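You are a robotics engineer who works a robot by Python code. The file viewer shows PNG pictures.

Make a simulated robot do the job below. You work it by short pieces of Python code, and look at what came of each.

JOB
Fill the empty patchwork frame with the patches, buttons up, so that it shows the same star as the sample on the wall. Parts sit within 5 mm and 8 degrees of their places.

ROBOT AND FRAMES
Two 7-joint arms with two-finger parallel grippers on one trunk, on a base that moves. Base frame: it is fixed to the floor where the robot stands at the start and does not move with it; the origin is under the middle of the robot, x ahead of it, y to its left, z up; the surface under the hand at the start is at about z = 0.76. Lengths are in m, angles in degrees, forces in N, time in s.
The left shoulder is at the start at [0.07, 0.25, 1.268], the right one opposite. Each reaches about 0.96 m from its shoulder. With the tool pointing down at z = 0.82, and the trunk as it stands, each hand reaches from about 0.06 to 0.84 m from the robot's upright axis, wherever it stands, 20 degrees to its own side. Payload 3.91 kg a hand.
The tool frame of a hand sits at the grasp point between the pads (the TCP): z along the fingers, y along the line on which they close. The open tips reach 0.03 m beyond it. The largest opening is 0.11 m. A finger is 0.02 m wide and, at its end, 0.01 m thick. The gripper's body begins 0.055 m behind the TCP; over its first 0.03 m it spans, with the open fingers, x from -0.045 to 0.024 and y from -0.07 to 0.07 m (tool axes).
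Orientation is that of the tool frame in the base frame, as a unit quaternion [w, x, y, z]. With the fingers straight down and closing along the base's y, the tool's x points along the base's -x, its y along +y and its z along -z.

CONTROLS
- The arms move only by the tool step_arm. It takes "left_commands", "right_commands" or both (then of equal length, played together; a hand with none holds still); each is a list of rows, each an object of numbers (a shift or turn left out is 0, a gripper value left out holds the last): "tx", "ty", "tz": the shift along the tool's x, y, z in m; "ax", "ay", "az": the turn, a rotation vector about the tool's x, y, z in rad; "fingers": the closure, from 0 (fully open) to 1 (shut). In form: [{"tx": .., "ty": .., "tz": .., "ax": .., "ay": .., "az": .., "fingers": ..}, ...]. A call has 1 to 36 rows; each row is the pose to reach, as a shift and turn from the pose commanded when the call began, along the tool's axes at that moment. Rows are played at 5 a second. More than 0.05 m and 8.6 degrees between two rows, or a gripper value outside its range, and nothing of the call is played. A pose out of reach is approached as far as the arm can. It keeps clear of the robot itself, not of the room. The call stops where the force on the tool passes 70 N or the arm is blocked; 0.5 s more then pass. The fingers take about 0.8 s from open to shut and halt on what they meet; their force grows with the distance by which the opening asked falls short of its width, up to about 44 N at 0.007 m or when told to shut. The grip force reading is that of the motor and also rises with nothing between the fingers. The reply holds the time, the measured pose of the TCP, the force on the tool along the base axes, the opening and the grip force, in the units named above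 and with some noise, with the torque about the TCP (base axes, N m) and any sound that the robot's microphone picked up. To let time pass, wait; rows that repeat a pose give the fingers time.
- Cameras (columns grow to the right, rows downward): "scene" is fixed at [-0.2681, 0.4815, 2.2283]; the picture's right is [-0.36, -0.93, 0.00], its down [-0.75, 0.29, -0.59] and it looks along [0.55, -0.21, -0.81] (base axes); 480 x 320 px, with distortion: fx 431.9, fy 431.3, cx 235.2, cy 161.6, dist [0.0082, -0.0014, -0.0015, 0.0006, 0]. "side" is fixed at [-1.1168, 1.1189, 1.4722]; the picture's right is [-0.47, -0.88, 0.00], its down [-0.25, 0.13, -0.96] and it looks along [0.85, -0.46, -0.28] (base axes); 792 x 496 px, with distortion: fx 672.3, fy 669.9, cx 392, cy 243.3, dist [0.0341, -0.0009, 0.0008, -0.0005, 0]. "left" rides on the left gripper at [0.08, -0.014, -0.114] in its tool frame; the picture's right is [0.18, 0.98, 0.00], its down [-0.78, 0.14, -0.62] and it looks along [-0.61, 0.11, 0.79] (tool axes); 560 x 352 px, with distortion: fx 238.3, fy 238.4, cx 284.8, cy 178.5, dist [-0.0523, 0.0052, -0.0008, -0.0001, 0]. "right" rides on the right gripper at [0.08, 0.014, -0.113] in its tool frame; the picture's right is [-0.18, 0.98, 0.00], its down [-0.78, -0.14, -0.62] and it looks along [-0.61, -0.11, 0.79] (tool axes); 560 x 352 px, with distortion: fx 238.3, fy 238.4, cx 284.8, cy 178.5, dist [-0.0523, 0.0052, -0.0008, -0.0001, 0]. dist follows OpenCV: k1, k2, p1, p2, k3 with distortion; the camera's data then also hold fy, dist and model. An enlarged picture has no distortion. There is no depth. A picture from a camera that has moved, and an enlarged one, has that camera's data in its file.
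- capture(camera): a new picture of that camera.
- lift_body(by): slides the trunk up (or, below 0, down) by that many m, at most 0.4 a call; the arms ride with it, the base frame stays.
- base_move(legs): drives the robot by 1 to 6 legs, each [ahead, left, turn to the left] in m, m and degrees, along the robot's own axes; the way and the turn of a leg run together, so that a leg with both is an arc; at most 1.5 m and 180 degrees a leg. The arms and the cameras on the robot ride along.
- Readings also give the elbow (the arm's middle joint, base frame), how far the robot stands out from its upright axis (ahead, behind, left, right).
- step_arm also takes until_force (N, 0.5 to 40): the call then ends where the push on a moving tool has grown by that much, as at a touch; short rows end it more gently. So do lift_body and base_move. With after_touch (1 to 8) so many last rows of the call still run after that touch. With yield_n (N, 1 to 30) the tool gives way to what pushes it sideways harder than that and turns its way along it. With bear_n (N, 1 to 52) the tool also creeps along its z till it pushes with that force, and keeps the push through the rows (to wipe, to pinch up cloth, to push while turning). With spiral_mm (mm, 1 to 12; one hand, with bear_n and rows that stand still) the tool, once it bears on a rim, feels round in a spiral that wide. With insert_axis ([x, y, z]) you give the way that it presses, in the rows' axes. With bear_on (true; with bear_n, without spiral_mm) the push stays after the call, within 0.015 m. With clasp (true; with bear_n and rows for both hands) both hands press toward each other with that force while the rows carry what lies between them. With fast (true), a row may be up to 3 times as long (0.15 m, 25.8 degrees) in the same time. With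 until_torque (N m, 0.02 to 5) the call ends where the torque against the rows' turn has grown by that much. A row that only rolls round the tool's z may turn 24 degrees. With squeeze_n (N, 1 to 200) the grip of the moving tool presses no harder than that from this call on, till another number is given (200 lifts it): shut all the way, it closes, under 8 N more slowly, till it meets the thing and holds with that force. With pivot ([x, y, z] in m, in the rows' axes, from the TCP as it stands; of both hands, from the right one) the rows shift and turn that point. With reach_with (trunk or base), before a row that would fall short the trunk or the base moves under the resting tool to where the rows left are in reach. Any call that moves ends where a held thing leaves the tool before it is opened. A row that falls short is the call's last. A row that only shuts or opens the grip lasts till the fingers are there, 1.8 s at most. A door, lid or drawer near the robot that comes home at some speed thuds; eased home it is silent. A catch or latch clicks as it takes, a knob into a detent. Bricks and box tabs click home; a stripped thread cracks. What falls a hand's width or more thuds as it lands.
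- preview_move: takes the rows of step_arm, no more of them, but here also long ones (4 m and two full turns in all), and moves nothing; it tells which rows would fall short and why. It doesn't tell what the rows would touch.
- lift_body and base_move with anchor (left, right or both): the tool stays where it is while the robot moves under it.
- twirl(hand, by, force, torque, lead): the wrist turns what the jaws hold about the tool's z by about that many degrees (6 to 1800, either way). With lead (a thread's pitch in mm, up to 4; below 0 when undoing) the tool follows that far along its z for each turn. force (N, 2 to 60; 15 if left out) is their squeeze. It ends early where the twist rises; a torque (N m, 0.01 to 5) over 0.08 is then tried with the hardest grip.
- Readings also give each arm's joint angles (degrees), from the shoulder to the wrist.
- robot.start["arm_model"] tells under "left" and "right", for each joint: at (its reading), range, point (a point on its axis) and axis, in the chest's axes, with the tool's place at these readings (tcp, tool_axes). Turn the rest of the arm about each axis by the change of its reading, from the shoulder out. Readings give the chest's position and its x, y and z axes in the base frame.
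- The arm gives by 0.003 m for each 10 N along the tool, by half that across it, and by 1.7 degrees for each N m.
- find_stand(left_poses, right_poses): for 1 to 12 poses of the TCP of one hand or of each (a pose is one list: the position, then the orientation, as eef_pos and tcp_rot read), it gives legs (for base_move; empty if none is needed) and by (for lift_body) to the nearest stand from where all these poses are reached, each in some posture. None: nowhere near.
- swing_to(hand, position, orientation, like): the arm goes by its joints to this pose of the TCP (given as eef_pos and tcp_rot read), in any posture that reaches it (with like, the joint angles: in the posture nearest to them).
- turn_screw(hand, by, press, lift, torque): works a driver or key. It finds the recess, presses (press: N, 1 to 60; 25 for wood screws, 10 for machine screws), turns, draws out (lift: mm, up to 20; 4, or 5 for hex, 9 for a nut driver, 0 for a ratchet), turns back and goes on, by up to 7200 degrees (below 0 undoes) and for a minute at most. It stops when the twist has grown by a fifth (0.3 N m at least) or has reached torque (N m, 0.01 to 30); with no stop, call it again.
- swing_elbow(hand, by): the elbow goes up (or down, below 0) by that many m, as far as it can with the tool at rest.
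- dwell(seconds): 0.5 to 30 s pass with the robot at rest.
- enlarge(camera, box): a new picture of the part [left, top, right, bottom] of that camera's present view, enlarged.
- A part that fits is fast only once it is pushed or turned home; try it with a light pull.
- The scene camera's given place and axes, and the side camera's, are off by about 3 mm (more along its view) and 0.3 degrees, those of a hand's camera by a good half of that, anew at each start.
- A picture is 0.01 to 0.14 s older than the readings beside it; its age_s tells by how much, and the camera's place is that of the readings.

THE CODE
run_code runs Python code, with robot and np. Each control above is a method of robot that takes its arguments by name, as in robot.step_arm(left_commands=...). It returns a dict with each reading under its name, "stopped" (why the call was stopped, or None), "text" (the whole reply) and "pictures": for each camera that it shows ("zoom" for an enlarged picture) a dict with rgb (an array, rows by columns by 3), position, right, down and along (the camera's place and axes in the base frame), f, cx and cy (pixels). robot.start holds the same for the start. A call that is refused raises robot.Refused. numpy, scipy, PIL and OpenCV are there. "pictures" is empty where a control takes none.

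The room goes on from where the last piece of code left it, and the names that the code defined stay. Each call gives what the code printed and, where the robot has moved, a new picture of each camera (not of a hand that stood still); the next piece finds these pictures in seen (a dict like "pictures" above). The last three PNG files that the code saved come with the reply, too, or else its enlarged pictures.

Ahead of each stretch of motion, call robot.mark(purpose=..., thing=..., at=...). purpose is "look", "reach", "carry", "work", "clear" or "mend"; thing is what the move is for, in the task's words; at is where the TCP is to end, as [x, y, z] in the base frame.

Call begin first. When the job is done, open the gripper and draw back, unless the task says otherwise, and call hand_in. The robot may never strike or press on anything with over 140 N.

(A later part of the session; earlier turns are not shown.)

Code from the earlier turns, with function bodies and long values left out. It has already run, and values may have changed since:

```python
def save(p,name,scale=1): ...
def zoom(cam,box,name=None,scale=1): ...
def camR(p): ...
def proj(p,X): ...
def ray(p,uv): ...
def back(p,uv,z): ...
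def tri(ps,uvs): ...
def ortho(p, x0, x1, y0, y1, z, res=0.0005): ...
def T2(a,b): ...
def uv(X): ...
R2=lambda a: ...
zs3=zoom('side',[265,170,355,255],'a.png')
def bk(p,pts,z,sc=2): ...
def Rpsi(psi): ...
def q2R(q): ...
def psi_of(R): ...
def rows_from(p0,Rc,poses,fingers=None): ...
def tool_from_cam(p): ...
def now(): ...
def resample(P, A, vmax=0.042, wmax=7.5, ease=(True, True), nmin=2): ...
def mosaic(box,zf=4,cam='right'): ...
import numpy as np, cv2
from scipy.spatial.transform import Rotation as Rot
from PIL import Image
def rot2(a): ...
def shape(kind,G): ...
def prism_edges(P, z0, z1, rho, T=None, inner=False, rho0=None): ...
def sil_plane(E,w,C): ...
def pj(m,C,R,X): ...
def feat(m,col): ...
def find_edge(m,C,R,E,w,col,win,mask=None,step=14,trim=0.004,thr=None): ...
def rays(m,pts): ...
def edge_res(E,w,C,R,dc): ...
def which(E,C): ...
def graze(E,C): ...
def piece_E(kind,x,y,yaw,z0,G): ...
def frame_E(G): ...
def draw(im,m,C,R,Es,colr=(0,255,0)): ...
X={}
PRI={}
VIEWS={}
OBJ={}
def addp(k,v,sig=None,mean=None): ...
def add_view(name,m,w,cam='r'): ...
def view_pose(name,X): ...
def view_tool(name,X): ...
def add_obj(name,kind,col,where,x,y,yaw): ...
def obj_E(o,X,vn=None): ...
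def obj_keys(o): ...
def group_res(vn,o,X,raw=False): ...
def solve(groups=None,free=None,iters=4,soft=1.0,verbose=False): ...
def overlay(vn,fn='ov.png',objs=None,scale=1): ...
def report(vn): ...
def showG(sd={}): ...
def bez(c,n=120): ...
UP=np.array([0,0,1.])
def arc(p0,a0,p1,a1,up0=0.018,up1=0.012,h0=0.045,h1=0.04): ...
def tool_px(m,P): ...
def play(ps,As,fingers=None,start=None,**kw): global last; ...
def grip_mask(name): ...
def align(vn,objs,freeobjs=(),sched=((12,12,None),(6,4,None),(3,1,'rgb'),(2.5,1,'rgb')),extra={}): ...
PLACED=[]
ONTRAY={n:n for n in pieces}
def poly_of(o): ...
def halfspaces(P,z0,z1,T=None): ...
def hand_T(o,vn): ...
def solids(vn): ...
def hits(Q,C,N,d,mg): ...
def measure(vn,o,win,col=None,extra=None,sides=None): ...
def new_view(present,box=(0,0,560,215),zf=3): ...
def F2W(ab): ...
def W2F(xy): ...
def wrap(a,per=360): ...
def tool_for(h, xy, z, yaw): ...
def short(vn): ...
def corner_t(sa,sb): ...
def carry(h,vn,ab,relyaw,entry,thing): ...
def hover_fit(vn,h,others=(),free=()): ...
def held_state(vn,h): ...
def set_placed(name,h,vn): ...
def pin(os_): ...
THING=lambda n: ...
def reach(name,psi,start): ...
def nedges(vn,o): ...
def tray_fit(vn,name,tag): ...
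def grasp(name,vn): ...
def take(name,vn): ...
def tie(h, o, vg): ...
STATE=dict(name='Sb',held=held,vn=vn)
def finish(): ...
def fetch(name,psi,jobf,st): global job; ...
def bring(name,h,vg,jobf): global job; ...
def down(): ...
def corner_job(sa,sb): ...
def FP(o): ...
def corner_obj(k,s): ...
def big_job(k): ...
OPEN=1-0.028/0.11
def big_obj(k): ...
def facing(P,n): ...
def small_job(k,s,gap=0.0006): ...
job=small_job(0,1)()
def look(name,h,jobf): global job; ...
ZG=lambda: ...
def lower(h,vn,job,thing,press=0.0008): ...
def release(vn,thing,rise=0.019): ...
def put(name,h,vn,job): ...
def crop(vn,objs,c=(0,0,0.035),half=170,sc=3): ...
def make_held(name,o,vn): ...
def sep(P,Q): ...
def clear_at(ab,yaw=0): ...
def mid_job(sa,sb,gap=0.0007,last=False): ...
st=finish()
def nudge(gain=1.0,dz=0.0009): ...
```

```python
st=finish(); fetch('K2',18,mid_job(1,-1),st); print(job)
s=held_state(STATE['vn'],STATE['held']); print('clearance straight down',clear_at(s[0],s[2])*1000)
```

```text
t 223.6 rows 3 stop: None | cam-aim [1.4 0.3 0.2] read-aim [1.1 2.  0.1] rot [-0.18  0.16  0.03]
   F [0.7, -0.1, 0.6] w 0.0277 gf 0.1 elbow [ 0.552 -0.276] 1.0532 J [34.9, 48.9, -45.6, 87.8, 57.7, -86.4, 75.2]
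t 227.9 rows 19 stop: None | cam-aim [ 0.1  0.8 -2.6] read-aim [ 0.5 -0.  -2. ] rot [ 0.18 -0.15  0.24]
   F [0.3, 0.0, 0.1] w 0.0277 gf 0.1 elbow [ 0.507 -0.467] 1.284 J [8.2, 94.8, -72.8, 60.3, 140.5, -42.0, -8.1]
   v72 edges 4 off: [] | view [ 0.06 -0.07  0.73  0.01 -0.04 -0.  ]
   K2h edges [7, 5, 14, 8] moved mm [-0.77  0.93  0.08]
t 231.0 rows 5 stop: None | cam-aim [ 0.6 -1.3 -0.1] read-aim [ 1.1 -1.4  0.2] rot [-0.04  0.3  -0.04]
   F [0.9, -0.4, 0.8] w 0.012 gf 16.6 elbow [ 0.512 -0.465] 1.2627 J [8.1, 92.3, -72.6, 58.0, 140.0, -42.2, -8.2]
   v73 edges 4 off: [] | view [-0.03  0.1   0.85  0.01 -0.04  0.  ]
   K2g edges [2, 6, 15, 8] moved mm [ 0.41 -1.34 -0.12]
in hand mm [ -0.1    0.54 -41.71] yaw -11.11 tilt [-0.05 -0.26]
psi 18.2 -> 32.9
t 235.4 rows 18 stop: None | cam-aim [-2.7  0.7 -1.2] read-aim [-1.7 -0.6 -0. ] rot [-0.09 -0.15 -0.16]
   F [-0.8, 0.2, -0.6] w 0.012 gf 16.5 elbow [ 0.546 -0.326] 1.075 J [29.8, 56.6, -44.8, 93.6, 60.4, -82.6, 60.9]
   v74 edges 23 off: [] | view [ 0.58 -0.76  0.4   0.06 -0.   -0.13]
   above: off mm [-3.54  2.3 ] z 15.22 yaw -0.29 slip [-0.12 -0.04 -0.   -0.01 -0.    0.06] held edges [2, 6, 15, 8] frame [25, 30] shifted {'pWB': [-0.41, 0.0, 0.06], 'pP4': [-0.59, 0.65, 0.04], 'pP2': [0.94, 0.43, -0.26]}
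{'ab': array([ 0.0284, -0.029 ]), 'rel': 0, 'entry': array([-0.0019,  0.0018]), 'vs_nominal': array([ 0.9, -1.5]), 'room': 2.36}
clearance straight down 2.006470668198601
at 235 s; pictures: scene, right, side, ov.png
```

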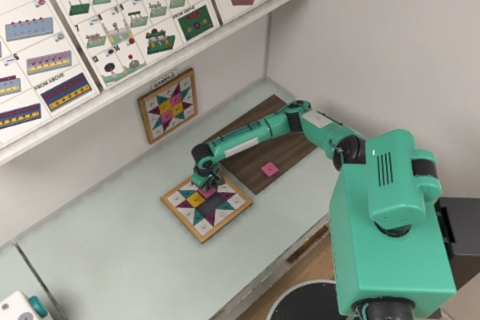

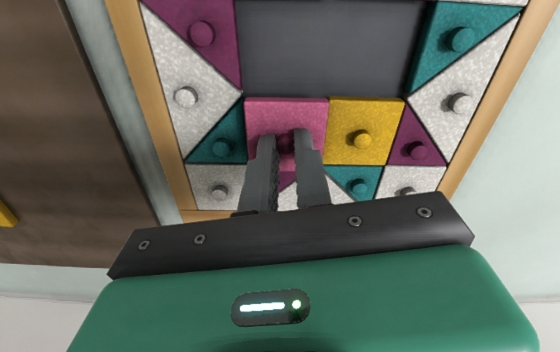

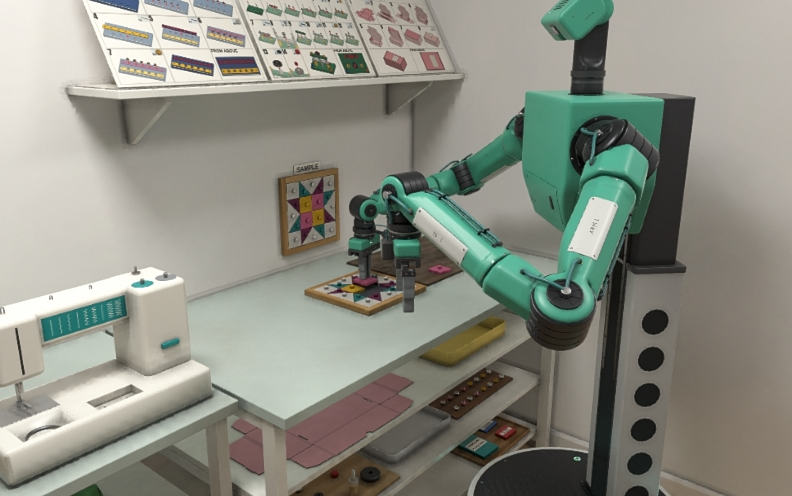

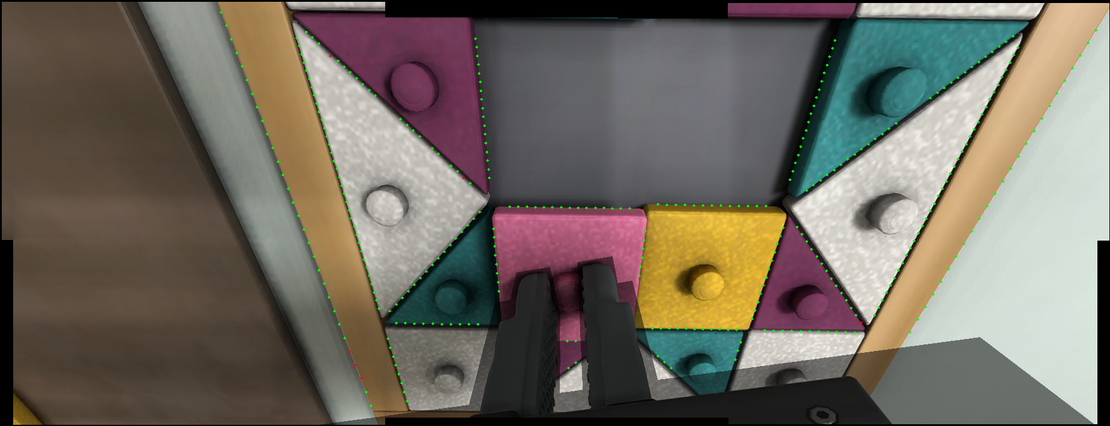

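```python
job['entry']=np.array([-0.003,0.002]); down()
```

```text
t 237.0 rows 6 stop: None | cam-aim [1.4 0.9 1.9] read-aim [1.2 0.9 1.2] rot [-0.1  -0.19  0.35]
   F [-0.7, -1.2, 0.9] w 0.012 gf 16.0 elbow [ 0.544 -0.324] 1.0673 J [29.3, 55.8, -45.2, 91.3, 59.9, -81.1, 59.0]
   v75 edges 23 off: [] | view [-0.34 -0.61 -0.62  0.05  0.04 -0.08]
   placed err mm [ 1.1  -0.13] z 0.06 yaw 0.22 tilt [-0.21  0.07] slip [ 0.11  0.09 -0.05 -0.05 -0.05 -0.03]
seated
at 237 s; pictures: scene, right, side, ov.png
```

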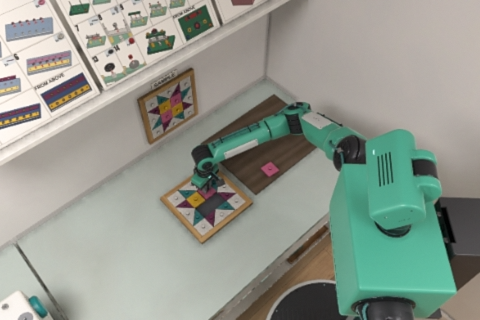

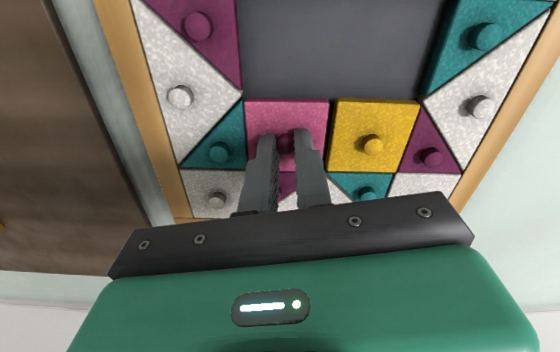

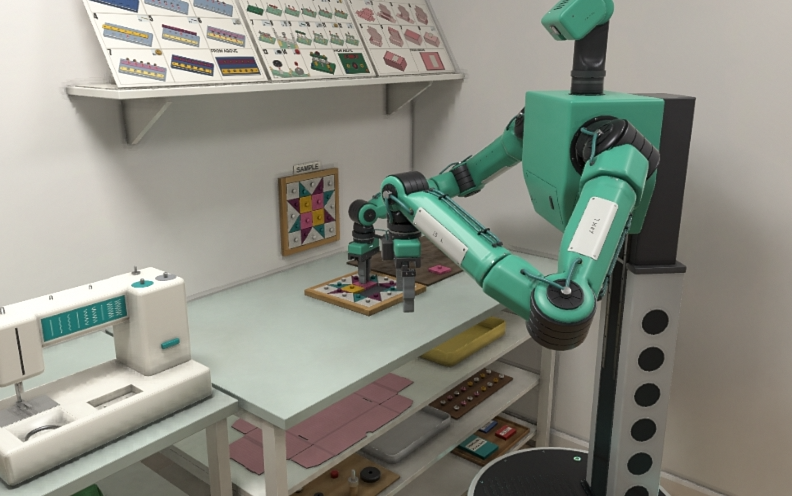

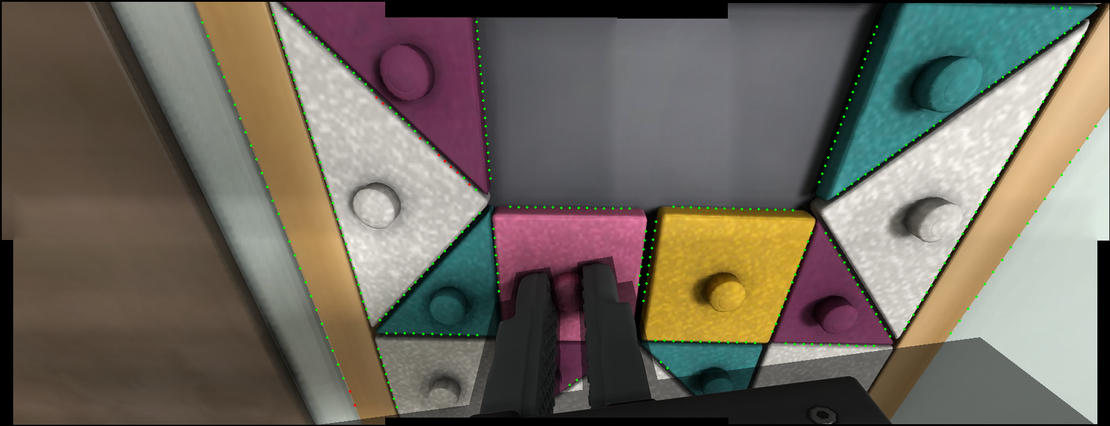

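```python
st=finish(); fetch('K1',26,mid_job(-1,1,gap=0.0009),st); print(job)
s=held_state(STATE['vn'],STATE['held']); print('clearance straight down',clear_at(s[0],s[2])*1000)
```

```text
t 238.2 rows 3 stop: None | cam-aim [-0.8 -1.4 -0.1] read-aim [-0.4 -0.9 -0.5] rot [-0.07 -0.07 -0.02]
   F [0.1, 0.4, -0.2] w 0.028 gf 0.1 elbow [ 0.55  -0.327] 1.0754 J [29.9, 56.9, -44.4, 93.2, 60.9, -82.9, 59.7]
t 241.0 rows 11 stop: None | cam-aim [1.7 0.9 0.4] read-aim [1.5 1.2 0. ] rot [0.18 0.25 0.11]
   F [-0.6, -0.2, 0.0] w 0.028 gf 0.0 elbow [ 0.516 -0.46 ] 1.3175 J [-1.3, 99.3, -52.4, 115.2, 72.1, -37.5, 70.5]
   v76 edges 4 off: [] | view [-0.   -0.01 -0.02  0.01 -0.02 -0.  ]
   K1h edges [6, 6, 13, 8] moved mm [ 0.    0.15 -0.16]
t 244.0 rows 5 stop: None | cam-aim [-1.4  2.1 -0.4] read-aim [-0.9  1.6  0. ] rot [-0.26  0.36  0.02]
   F [0.9, -0.4, 0.1] w 0.0119 gf 15.8 elbow [ 0.517 -0.461] 1.2928 J [-1.8, 96.0, -52.4, 113.3, 69.4, -38.6, 71.3]
   v77 edges 3 off: [] | view [ 0.09 -0.14  0.02 -0.01 -0.   -0.  ]
   K1g edges [7, 15, 8] moved mm [-1.23  1.92 -0.04]
in hand mm [  0.33   0.59 -40.56] yaw -9.46 tilt [ 0.08 -0.44]
psi 26.1 -> 31.2
t 247.4 rows 12 stop: None | cam-aim [ 2.1 -2.  -0.8] read-aim [ 3.1 -2.1 -1.1] rot [ 0.38 -0.28 -0.25]
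   F [-0.1, 0.3, 0.0] w 0.0119 gf 15.8 elbow [ 0.542 -0.296] 1.0488 J [30.1, 50.4, -45.8, 97.6, 55.2, -86.4, 70.0]
   v78 edges 28 off: [('pSd', 0, 't', 14, -0.17), ('pSd', 2, 't', 18, -0.16), ('pP2', 1, 't', 17, 0.08), ('pP2', 2, 'b', 12, 0.16)] | view [-0.27  0.27  0.25  0.02  0.02 -0.08]
   above: off mm [ 3.17 -4.29] z 15.5 yaw -0.38 slip [-0.08  0.07 -0.06  0.09 -0.04  0.05] held edges [7, 15, 8] frame [25, 32] shifted {'pSc': [-0.41, 0.27, -0.12], 'pWD': [0.5, -0.06, 0.05], 'pT4': [-0.08, -0.95, 0.07], 'pP3': [-1.0, 0.85, -0.04], 'pP2': [0.74, 0.25, 0.12]}
{'ab': array([-0.0289,  0.0285]), 'rel': 0, 'entry': array([ 0.0015, -0.0019]), 'vs_nominal': array([-1.35,  1.05]), 'room': 1.54}
clearance straight down -0.046674156616272056
at 247 s; pictures: scene, right, side, ov.png
```

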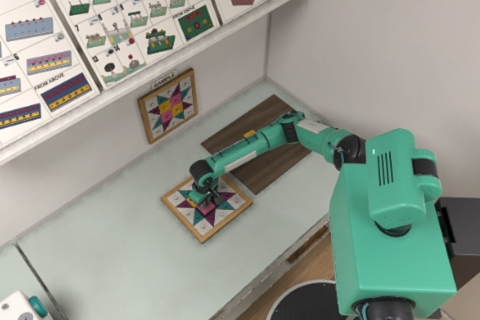

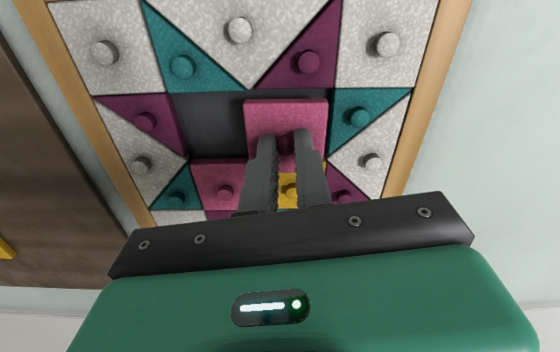

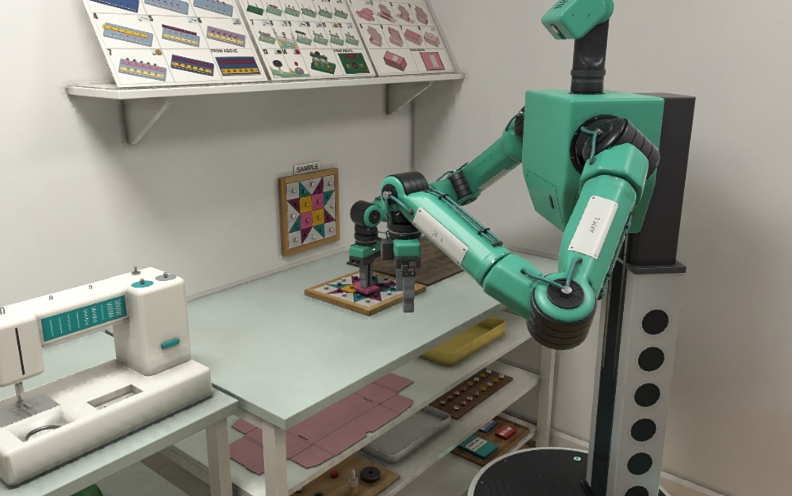

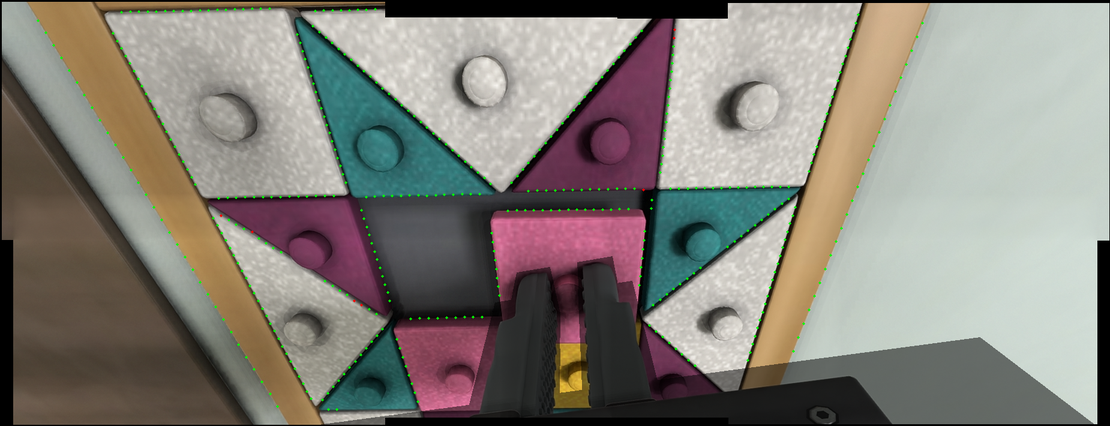

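```python
def line_up(z=0.0115):
    h=STATE['held']; vn=STATE['vn']; p0,Rc=view_tool(vn,X)
    for i in range(6): PRI[h,i]=(X[h,i],(0.0002,0.0002,0.5,0.00015,np.radians(0.3),np.radians(0.3))[i])
    p,R=tool_for(h,F2W(job['ab']+job['entry']),X['zfl']+z,X['fyaw']+job['rel'])
    robot.mark(purpose='carry',thing=THING(STATE['name']),at=[float(p[0]),float(p[1]),float(p[2]-z)])
    play([p0+(p-p0)*[.75,.75,.5],p],[R,R],None,start=(p0,Rc),until_force=5)
    look(STATE['name'],h,STATE['jobf']); s=held_state(STATE['vn'],h); print(job,'clearance straight down',clear_at(s[0],s[2])*1000); return s
job['entry']=np.array([0.0013,-0.0012]); s=line_up()
```

```text
t 248.3 rows 2 stop: None | cam-aim [0.1 0.9 0.1] read-aim [-0.   0.5  0.6] rot [-0.13 -0.32  0.13]
   F [1.0, 0.1, 0.1] w 0.0119 gf 15.5 elbow [ 0.537 -0.288] 1.042 J [30.7, 49.4, -46.3, 96.5, 55.3, -87.1, 69.4]
   v79 edges 28 off: [('pSd', 0, 't', 14, -0.18), ('pP3', 1, 'b', 15, -0.28), ('pP2', 2, 'b', 12, 0.13)] | view [-0.47  0.24  0.7  -0.03  0.05  0.01]
   above: off mm [ 1.19 -0.51] z 12.23 yaw 0.17 slip [-0.   -0.01  0.03  0.   -0.   -0.  ] held edges [7, 15, 8] frame [25, 33] shifted {}
{'ab': array([-0.0287,  0.0289]), 'rel': 0, 'entry': array([ 0.0013, -0.0019]), 'vs_nominal': array([-1.2 ,  1.35]), 'room': 1.56} clearance straight down 0.6514601599772532
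at 248 s; pictures: scene, right, side, ov.png
```

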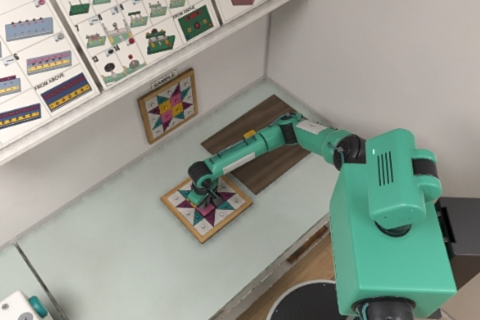

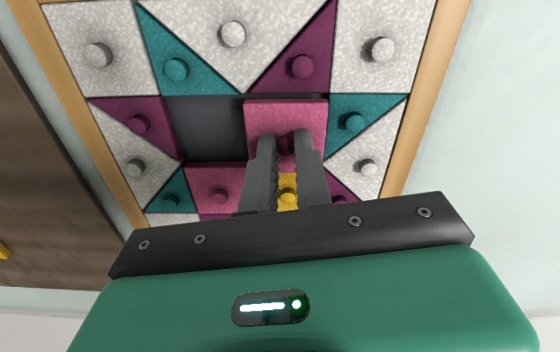

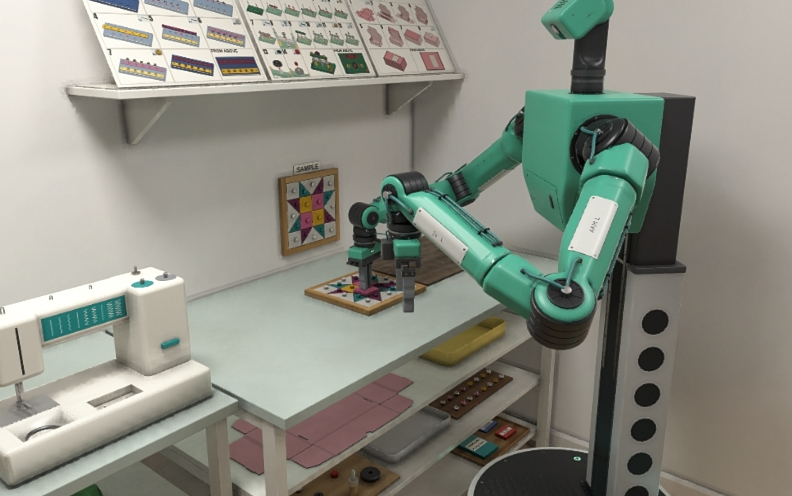

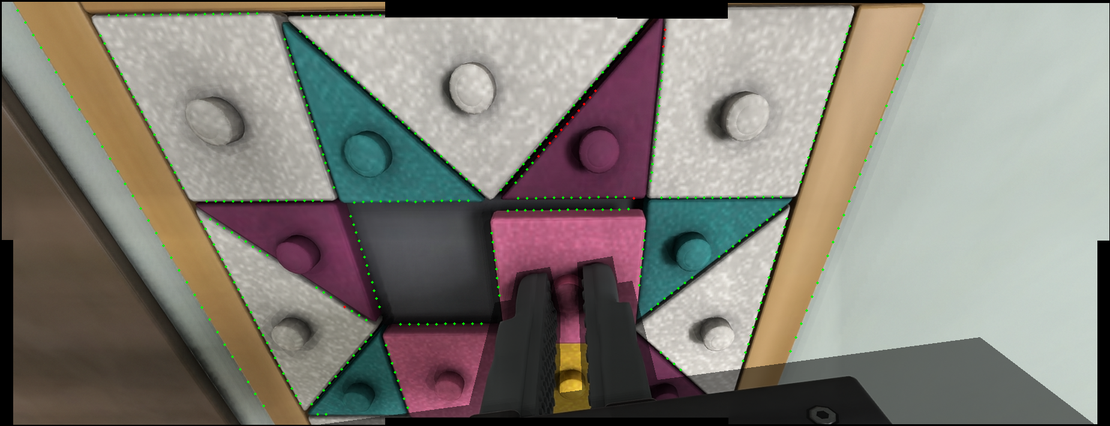

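```python
def lower(h,vn,job,thing,press=0.0008):
    p0,Rc=view_tool(vn,X); ps=[];Rs=[]; z0=held_state(vn,h)[1]
    for i in range(6): PRI[h,i]=(X[h,i],(0.0002,0.0003,0.5,0.00015,np.radians(0.3),np.radians(0.3))[i])
    for z,e in [(0.0125,1),(0.0095,1),(0.006,1),(0.0025,0.4),(0.0006,0),(-press,0)]:
        if z>z0-0.0015: continue
        p,R=tool_for(h,F2W(job['ab']+e*job['entry']),X['zfl']+z,X['fyaw']+job['rel']); ps.append(p);Rs.append(R)
    robot.mark(purpose='carry',thing=thing,at=[float(x) for x in ps[-1]])
    return play(ps,Rs,None,start=(p0,Rc),until_force=6)
job['entry']=np.array([0.0008,-0.0011]); down()
```

```text
t 249.7 rows 5 stop: None | cam-aim [0.5 0.1 1.5] read-aim [0.4 1.2 1.3] rot [-0.08  0.24  0.16]
   F [0.4, -0.7, 2.5] w 0.0119 gf 15.7 elbow [ 0.537 -0.286] 1.0413 J [30.1, 48.8, -46.5, 95.1, 55.0, -85.8, 68.7]
   v80 edges 26 off: [('pSd', 0, 't', 15, -0.18), ('pP3', 1, 'b', 18, -0.17), ('pP2', 2, 'b', 12, -0.01)] | view [-0.3  -0.34  0.3   0.08  0.03  0.02]
   placed err mm [-0.09 -0.01] z 0.7 yaw 0.19 tilt [ 0.25 -0.02] slip [-0.   -0.01  0.01 -0.02 -0.   -0.03]
seated
at 250 s; pictures: scene, right, side, ov.png
```

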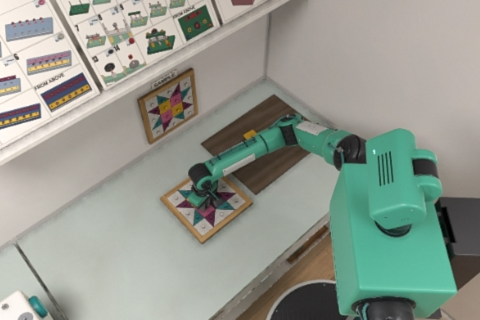

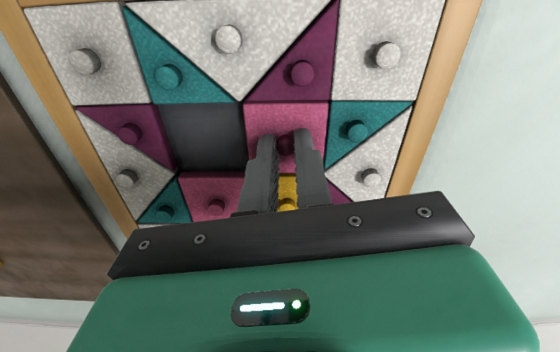

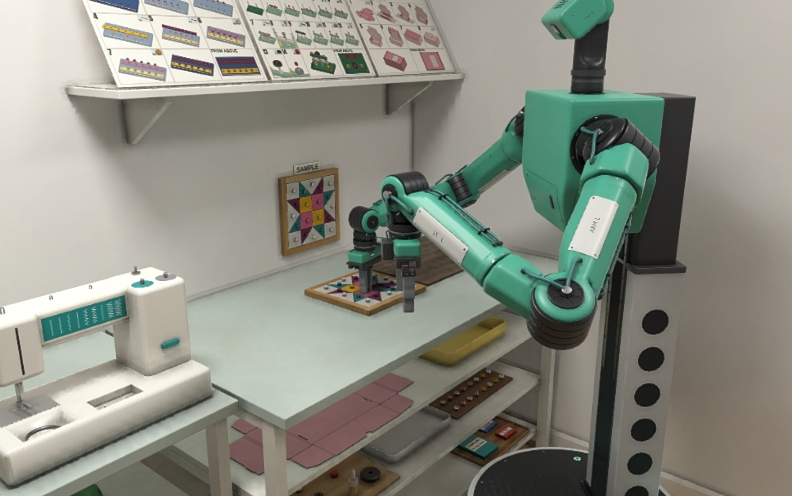

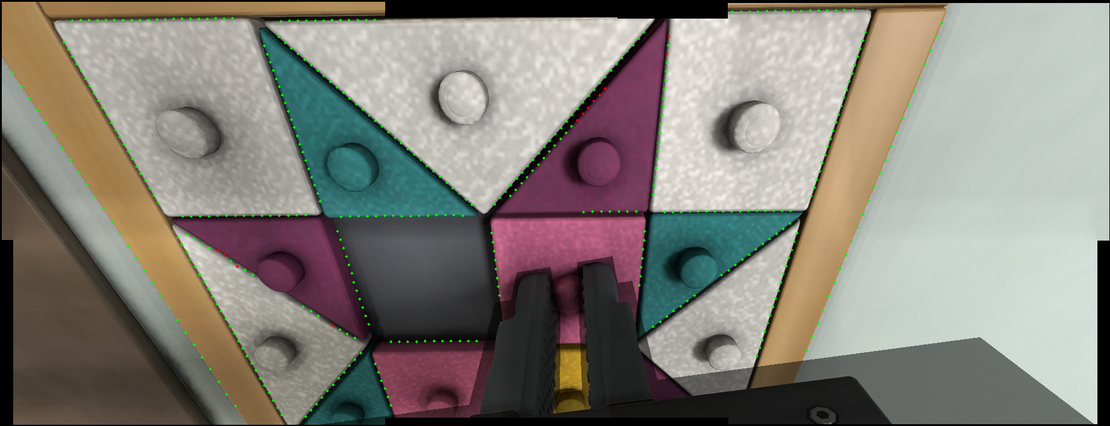

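```python
st=finish(); fetch('Y1',22,mid_job(-1,-1,last=True),st); print(job)
s=held_state(STATE['vn'],STATE['held']); print('clearance straight down',clear_at(s[0],s[2])*1000)
```

```text
t 251.1 rows 3 stop: None | cam-aim [ 0.7 -0.3 -2.2] read-aim [ 1.2  0.4 -2. ] rot [-0.23 -0.11 -0.1 ]
   F [-0.1, -0.2, -0.1] w 0.028 gf 0.0 elbow [ 0.542 -0.29 ] 1.0501 J [30.7, 49.6, -45.7, 97.0, 56.0, -87.6, 69.4]
t 255.0 rows 14 stop: None | cam-aim [-1.7  0.5  0.6] read-aim [-1.7  0.1 -0.6] rot [0.43 0.09 0.17]
   F [0.8, 0.5, -0.5] w 0.028 gf 0.0 elbow [ 0.52  -0.461] 1.2583 J [1.9, 90.3, -42.7, 81.8, 97.8, -49.4, 33.7]
   v81 edges 4 off: [] | view [ 0.   -0.06 -0.53  0.   -0.   -0.  ]
   Y1h edges [6, 5, 13, 6] moved mm [-0.02  0.91 -0.03]
t 257.5 rows 5 stop: None | cam-aim [-0.5 -0.4 -2. ] read-aim [ 0.1 -0.  -0.7] rot [-0.3   0.06 -0.11]
   F [0.6, 0.3, -0.1] w 0.0118 gf 15.7 elbow [ 0.52  -0.457] 1.2338 J [2.4, 86.8, -42.1, 79.2, 94.6, -50.6, 34.0]
   v82 edges 3 off: [] | view [ 0.06  0.05  1.04  0.   -0.02  0.  ]
   Y1g edges [8, 15, 7] moved mm [-0.86 -0.76 -0.04]
in hand mm [ -0.51   0.6  -39.93] yaw -6.23 tilt [ 0.26 -0.15]
psi 22.1 -> 28.0
t 260.4 rows 13 stop: None | cam-aim [1.8 0.8 1.2] read-aim [2.  0.3 1.3] rot [ 0.21 -0.25 -0.32]
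   F [0.4, 0.6, 0.0] w 0.0118 gf 15.0 elbow [ 0.537 -0.343] 1.0712 J [25.0, 57.4, -43.6, 102.1, 58.0, -83.1, 72.3]
   v83 edges 26 off: [('pWC', 2, 't', 26, -0.12), ('pWD', 0, 't', 7, -0.01), ('pT4', 1, 'b', 4, -0.37), ('pP2', 1, 't', 5, -0.35)] | view [-0.28 -0.43  0.19  0.01  0.03  0.06]
   above: off mm [ 1.72 -0.56] z 17.32 yaw -0.31 slip [-0.1   0.04 -0.05  0.   -0.04 -0.  ] held edges [8, 15, 7] frame [25, 30] shifted {'pSd': [-0.01, 0.34, 0.16], 'pWC': [-0.38, 0.66, 0.29], 'pT4': [0.4, -0.72, -0.21], 'pP2': [-1.17, 0.49, 0.73], 'pK1': [0.28, 0.51, 0.06]}
{'ab': array([-0.0271, -0.027 ]), 'rel': 0, 'entry': array([0., 0.]), 'vs_nominal': array([0.45, 0.52]), 'room': 1.92}
clearance straight down 0.2439257171792089
at 260 s; pictures: scene, right, side, ov.png
```

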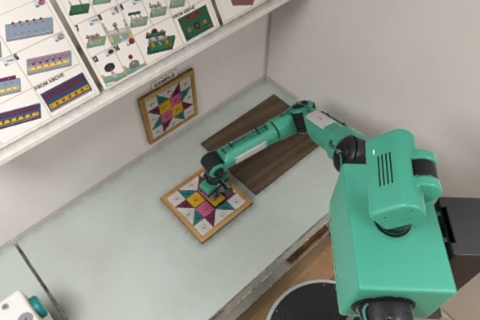

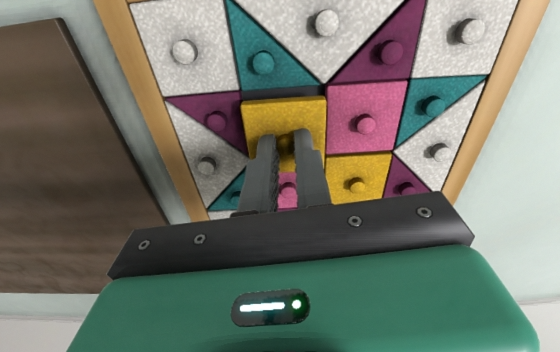

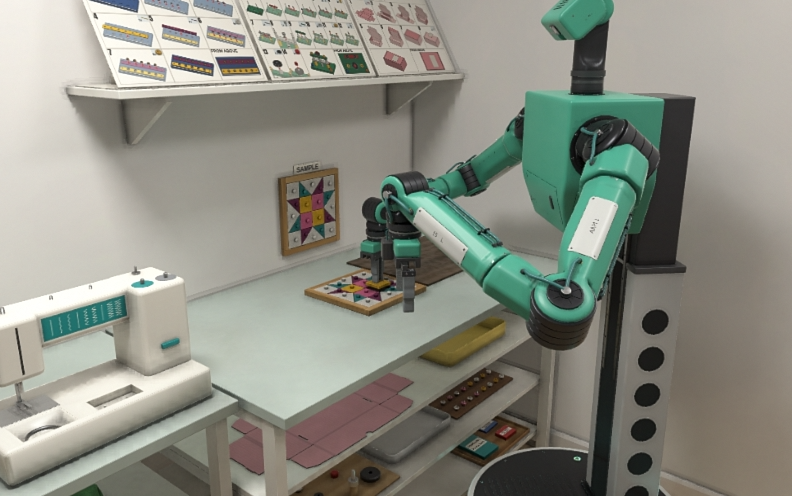

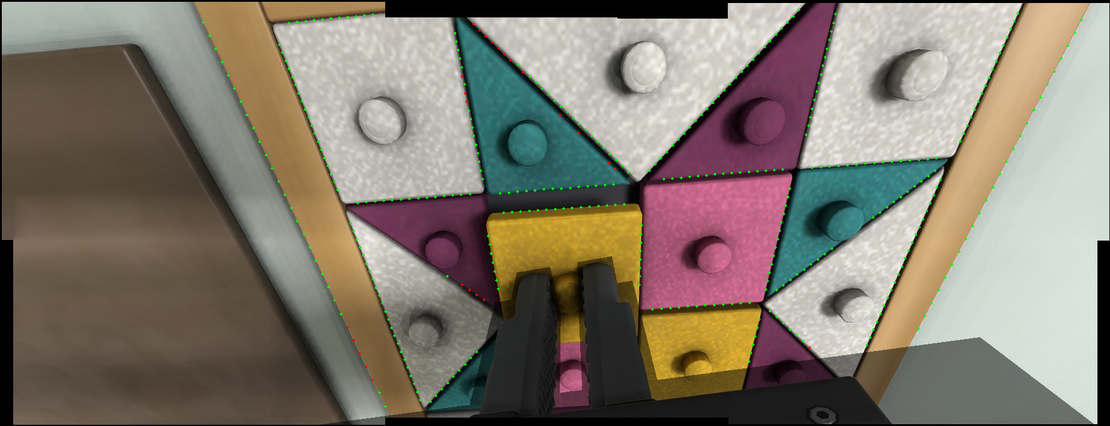

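```python
s=line_up()
if clear_at(s[0],s[2])>0.0007: down()
```

```text
t 261.4 rows 2 stop: None | cam-aim [ 0.9  0.3 -1.3] read-aim [ 0.4 -0.1  0.1] rot [-0.15  0.11  0.31]
   F [0.1, 0.6, -0.6] w 0.0118 gf 15.5 elbow [ 0.534 -0.338] 1.0681 J [25.1, 56.8, -44.1, 101.2, 58.0, -83.4, 71.6]
   v84 edges 26 off: [('pWD', 0, 't', 5, 0.06), ('pT4', 1, 'b', 5, -0.43), ('pP3', 0, 't', 18, 0.07)] | view [-1.27 -0.21  0.97 -0.14  0.01 -0.06]
   above: off mm [-0.65 -0.45] z 11.09 yaw 0.26 slip [ 0.    0.01  0.01  0.02 -0.01  0.01] held edges [8, 15, 7] frame [24, 30] shifted {}
{'ab': array([-0.027 , -0.0268]), 'rel': 0, 'entry': array([0., 0.]), 'vs_nominal': array([0.52, 0.67]), 'room': 1.74} clearance straight down 1.2599633724431762
t 262.6 rows 5 stop: None | cam-aim [-0.6  0.7  1.6] read-aim [-1.1  0.8  1.1] rot [ 0.28  0.09 -0.22]
   F [-0.7, 0.6, 1.7] w 0.0118 gf 15.5 elbow [ 0.535 -0.337] 1.0608 J [24.5, 56.2, -44.3, 100.3, 57.0, -82.0, 71.8]
   v85 edges 24 off: [] | view [-0.45 -0.22 -0.1  -0.16 -0.07  0.01]
   placed err mm [-0.75  0.61] z 0.38 yaw -0.24 tilt [-0.02 -0.17] slip [ 0.    0.01 -0.03 -0.07  0.02 -0.06]
seated
at 263 s; pictures: scene, right, side, ov.png
```

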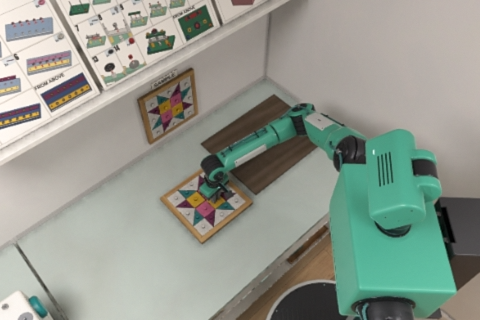

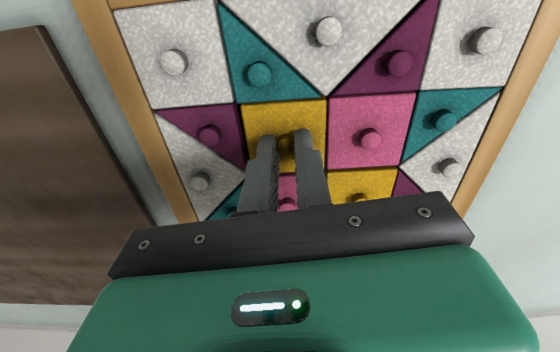

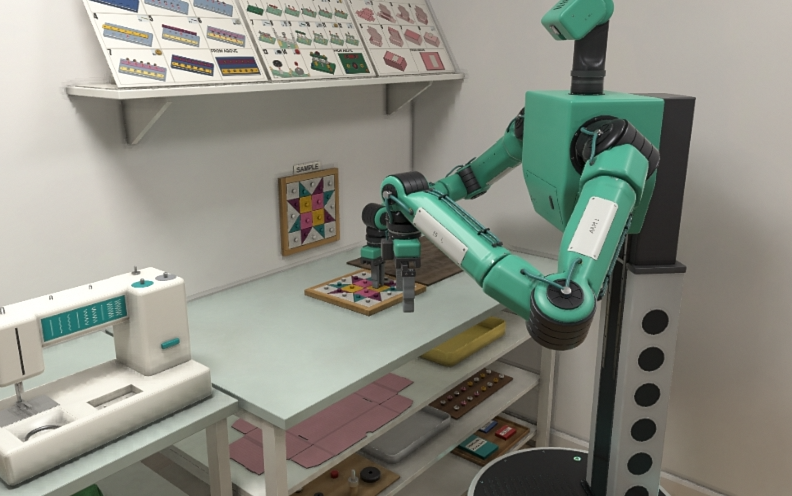

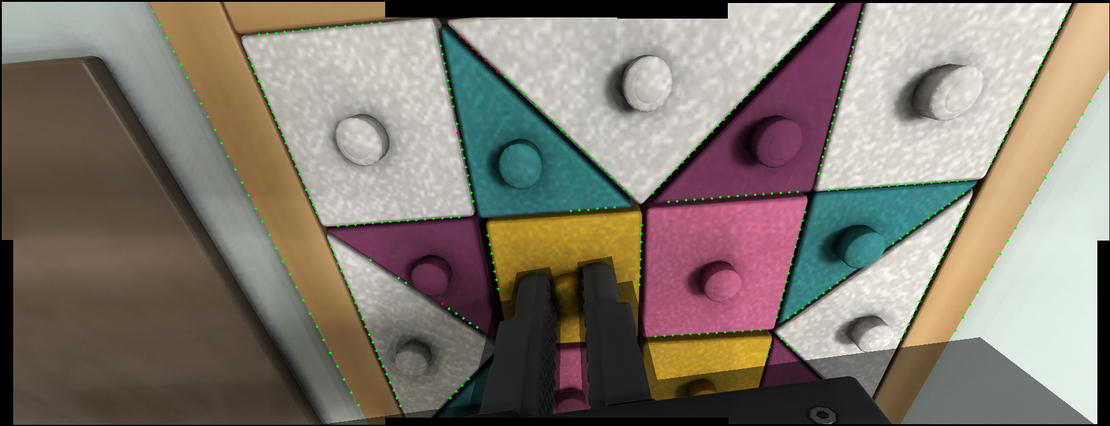

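```python
o=set_placed(STATE['name'],STATE['held'],STATE['vn'])
p0,Rc=view_tool(STATE['vn'],X); a0=psi_of(Rc); p1=np.array([0.60,0.17,1.0]); q=p0+0.001*UP
B=bez([p0+0.02*UP,p0+0.09*UP,p1-0.05*UP,p1]); s_=np.linspace(0,1,len(B))
ps,As=resample(np.vstack([q,B]),np.r_[a0,a0+(42-a0)*s_])
fing=[None,OPEN]+[float(OPEN*np.clip(1-(p[2]-p0[2]-0.03)/0.12,0,1)) for p in ps]
robot.mark(purpose='clear',thing='yellow square patch',at=[float(x) for x in p1])
r=play([q,q]+list(ps),[Rc,Rc]+list(As),fing,start=(p0,Rc))
vn=new_view(PLACED,(130,0,520,230),4); hover_fit(vn,PLACED[-1],PLACED[:-1],PLACED); short(vn)
nom={}
for k in range(4):
    Rk=rot2(90*k)
    for col,kind,c,y in [('white','S',(1.5,1.5),0),('white','B',(5/3,0),180),('teal','T',(4/3,2/3),135),('purple','T',(4/3,-2/3),225),('yellow' if k%2==0 else 'pink','S',(.5,.5),0)]:
        nom[col,kind,k]=(Rk@np.array(c)*0.055,y+90*k)
for (col,kind,k),(c,y) in nom.items():
    o=min(PLACED,key=lambda o:np.linalg.norm(W2F([X[o,0],X[o,1]])-c))
    print(col,kind,k,o,OBJ[o]['col']==col and OBJ[o]['kind']==kind,'off mm',round(1000*np.linalg.norm(W2F([X[o,0],X[o,1]])-c),1),'deg',round(wrap(X[o,2]-X['fyaw']-y,90 if kind=='S' else 360),1),nedges(vn,o))
def rect(m,C,R,org,ea,eb,n=560):
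    g=np.linspace(0.14,-0.14,n); P=org+g[:,None,None]*ea+g[None,:,None]*eb; q=pj(m,C,R,P).astype(np.float32); return cv2.remap(m['rgb'],q[...,0],q[...,1],cv2.INTER_CUBIC)
ea=np.r_[rot2(X['fyaw'])@[1,0],0]; eb=np.r_[rot2(X['fyaw'])@[0,1],0]; org=np.array([X['fx'],X['fy'],X['zfl']+0.009])
zsn=zoom('scene',[155,160,260,245])
Hs=cv2.getPerspectiveTransform(np.float32([(257,80),(537,26),(546,384),(273,462)]),np.float32([(59,59),(501,59),(501,501),(59,501)]))
Image.fromarray(np.hstack([cv2.warpPerspective(zs3['rgb'],Hs,(560,560)),rect(VIEWS[vn]['m'],*view_pose(vn,X),org,ea,eb),rect(zsn,zsn['position'],camR(zsn),org-[0.003,0.006,0],ea,eb)])).save('a.png')
zz=zoom('side',[298,262,432,322],'b.png')
```

```text
t 265.6 rows 11 stop: None | cam-aim [ 3.4  0.8 -1.8] read-aim [ 2.4  0.9 -2.2] rot [ 0.28 -0.24  0.05]
   F [-1.1, 0.6, 0.1] w 0.1098 gf 0.0 elbow [ 0.535 -0.43 ] 1.2059 J [25.1, 80.7, -32.9, 120.2, 78.7, -87.5, 60.0]
   v86 edges 37 off: [('frame', 2, 't', 27, 0.29), ('frame', 3, 't', 26, 0.61), ('frame', 7, 't', 28, 0.36), ('pP1', 1, 't', 9, 0.31), ('pT2', 1, 't', 13, 0.18), ('pP3', 2, 't', 9, 0.15), ('pY1', 3, 'b', 10, 0.17)] | view [-0.43 -1.04  0.47 -0.    0.02  0.05]
white S 0 pSa True off mm 1.1 deg -0.4 [4]
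white B 0 pWA True off mm 1.3 deg 0.1 [16]
teal T 0 pT1 True off mm 0.8 deg 0.1 [9, 4]
purple T 0 pP1 True off mm 2.1 deg 0.2 [9]
yellow S 0 pY2 True off mm 2.4 deg -0.4 [4]
white S 1 pSc True off mm 2.2 deg 0.0 [9, 12]
white B 1 pWD True off mm 0.8 deg 0.3 [14]
teal T 1 pT2 True off mm 2.5 deg 0.1 [13]
purple T 1 pP4 True off mm 2.9 deg -0.1 []
pink S 1 pK1 True off mm 2.1 deg 0.3 [5, 10]
white S 2 pSd True off mm 2.0 deg 0.1 [10, 12]
white B 2 pWC True off mm 0.9 deg 0.3 [18]
teal T 2 pT4 True off mm 1.7 deg 0.0 [9, 16]
purple T 2 pP3 True off mm 3.5 deg 0.5 [12, 9]
yellow S 2 pY1 True off mm 1.2 deg -0.2 [8, 10, 10]
white S 3 pSb True off mm 1.4 deg 0.1 [7, 7]
white B 3 pWB True off mm 1.6 deg -0.1 [13]
teal T 3 pT3 True off mm 1.6 deg -0.2 [8, 8]
purple T 3 pP2 True off mm 1.6 deg 0.2 [14, 10]
pink S 3 pK2 True off mm 2.4 deg 0.4 [8, 8]
at 266 s; pictures: scene, right, side, a.png, b.png
```

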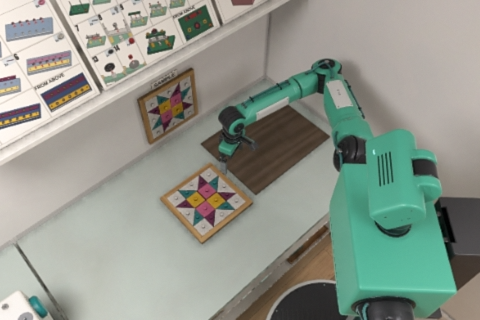

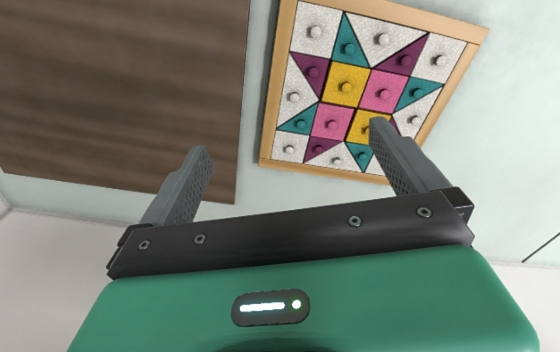

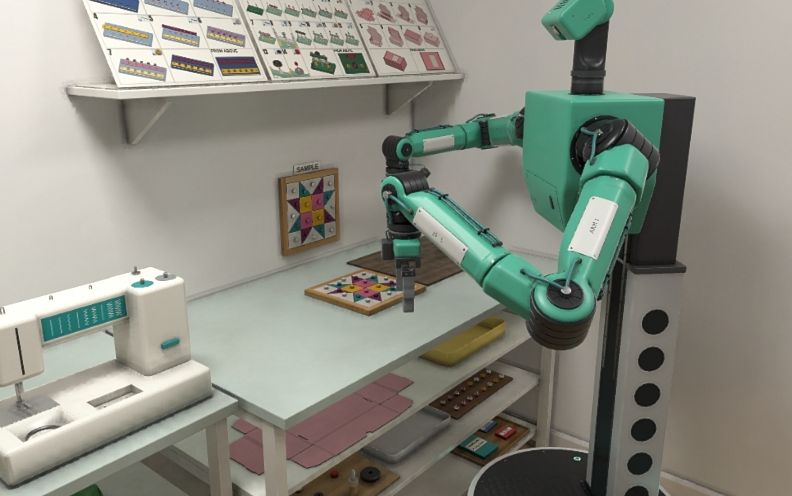

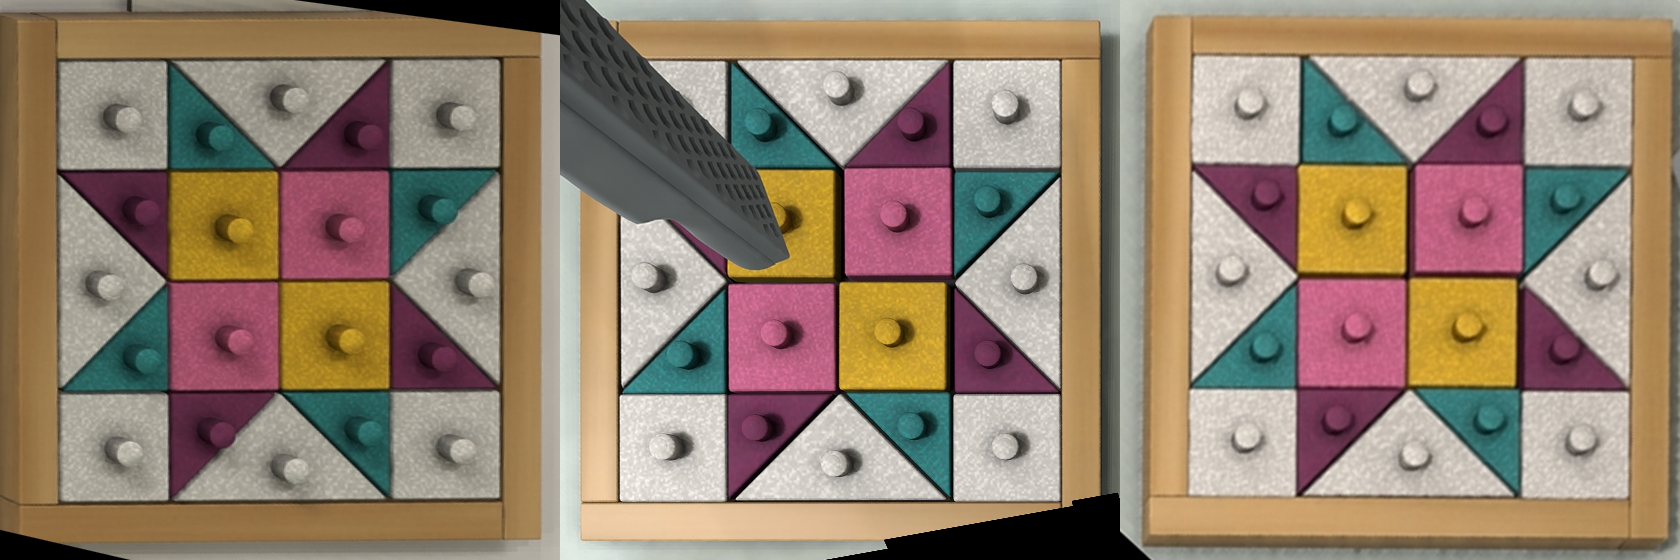

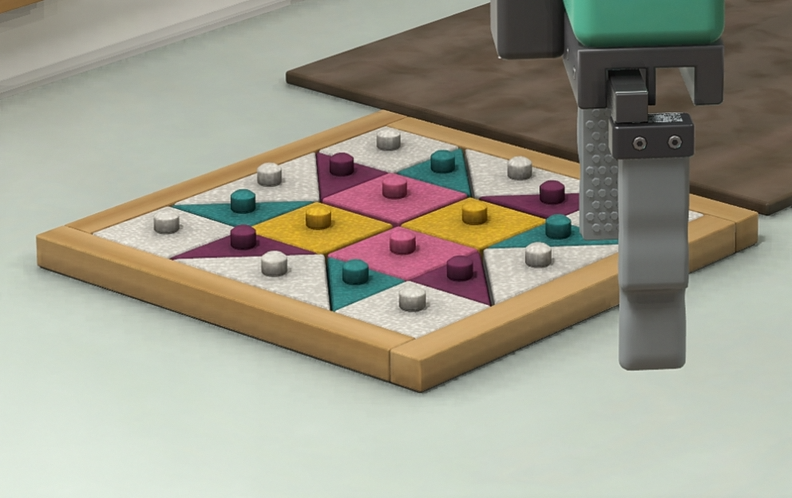

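Request:
hand_in()

```text
Handed in.
```

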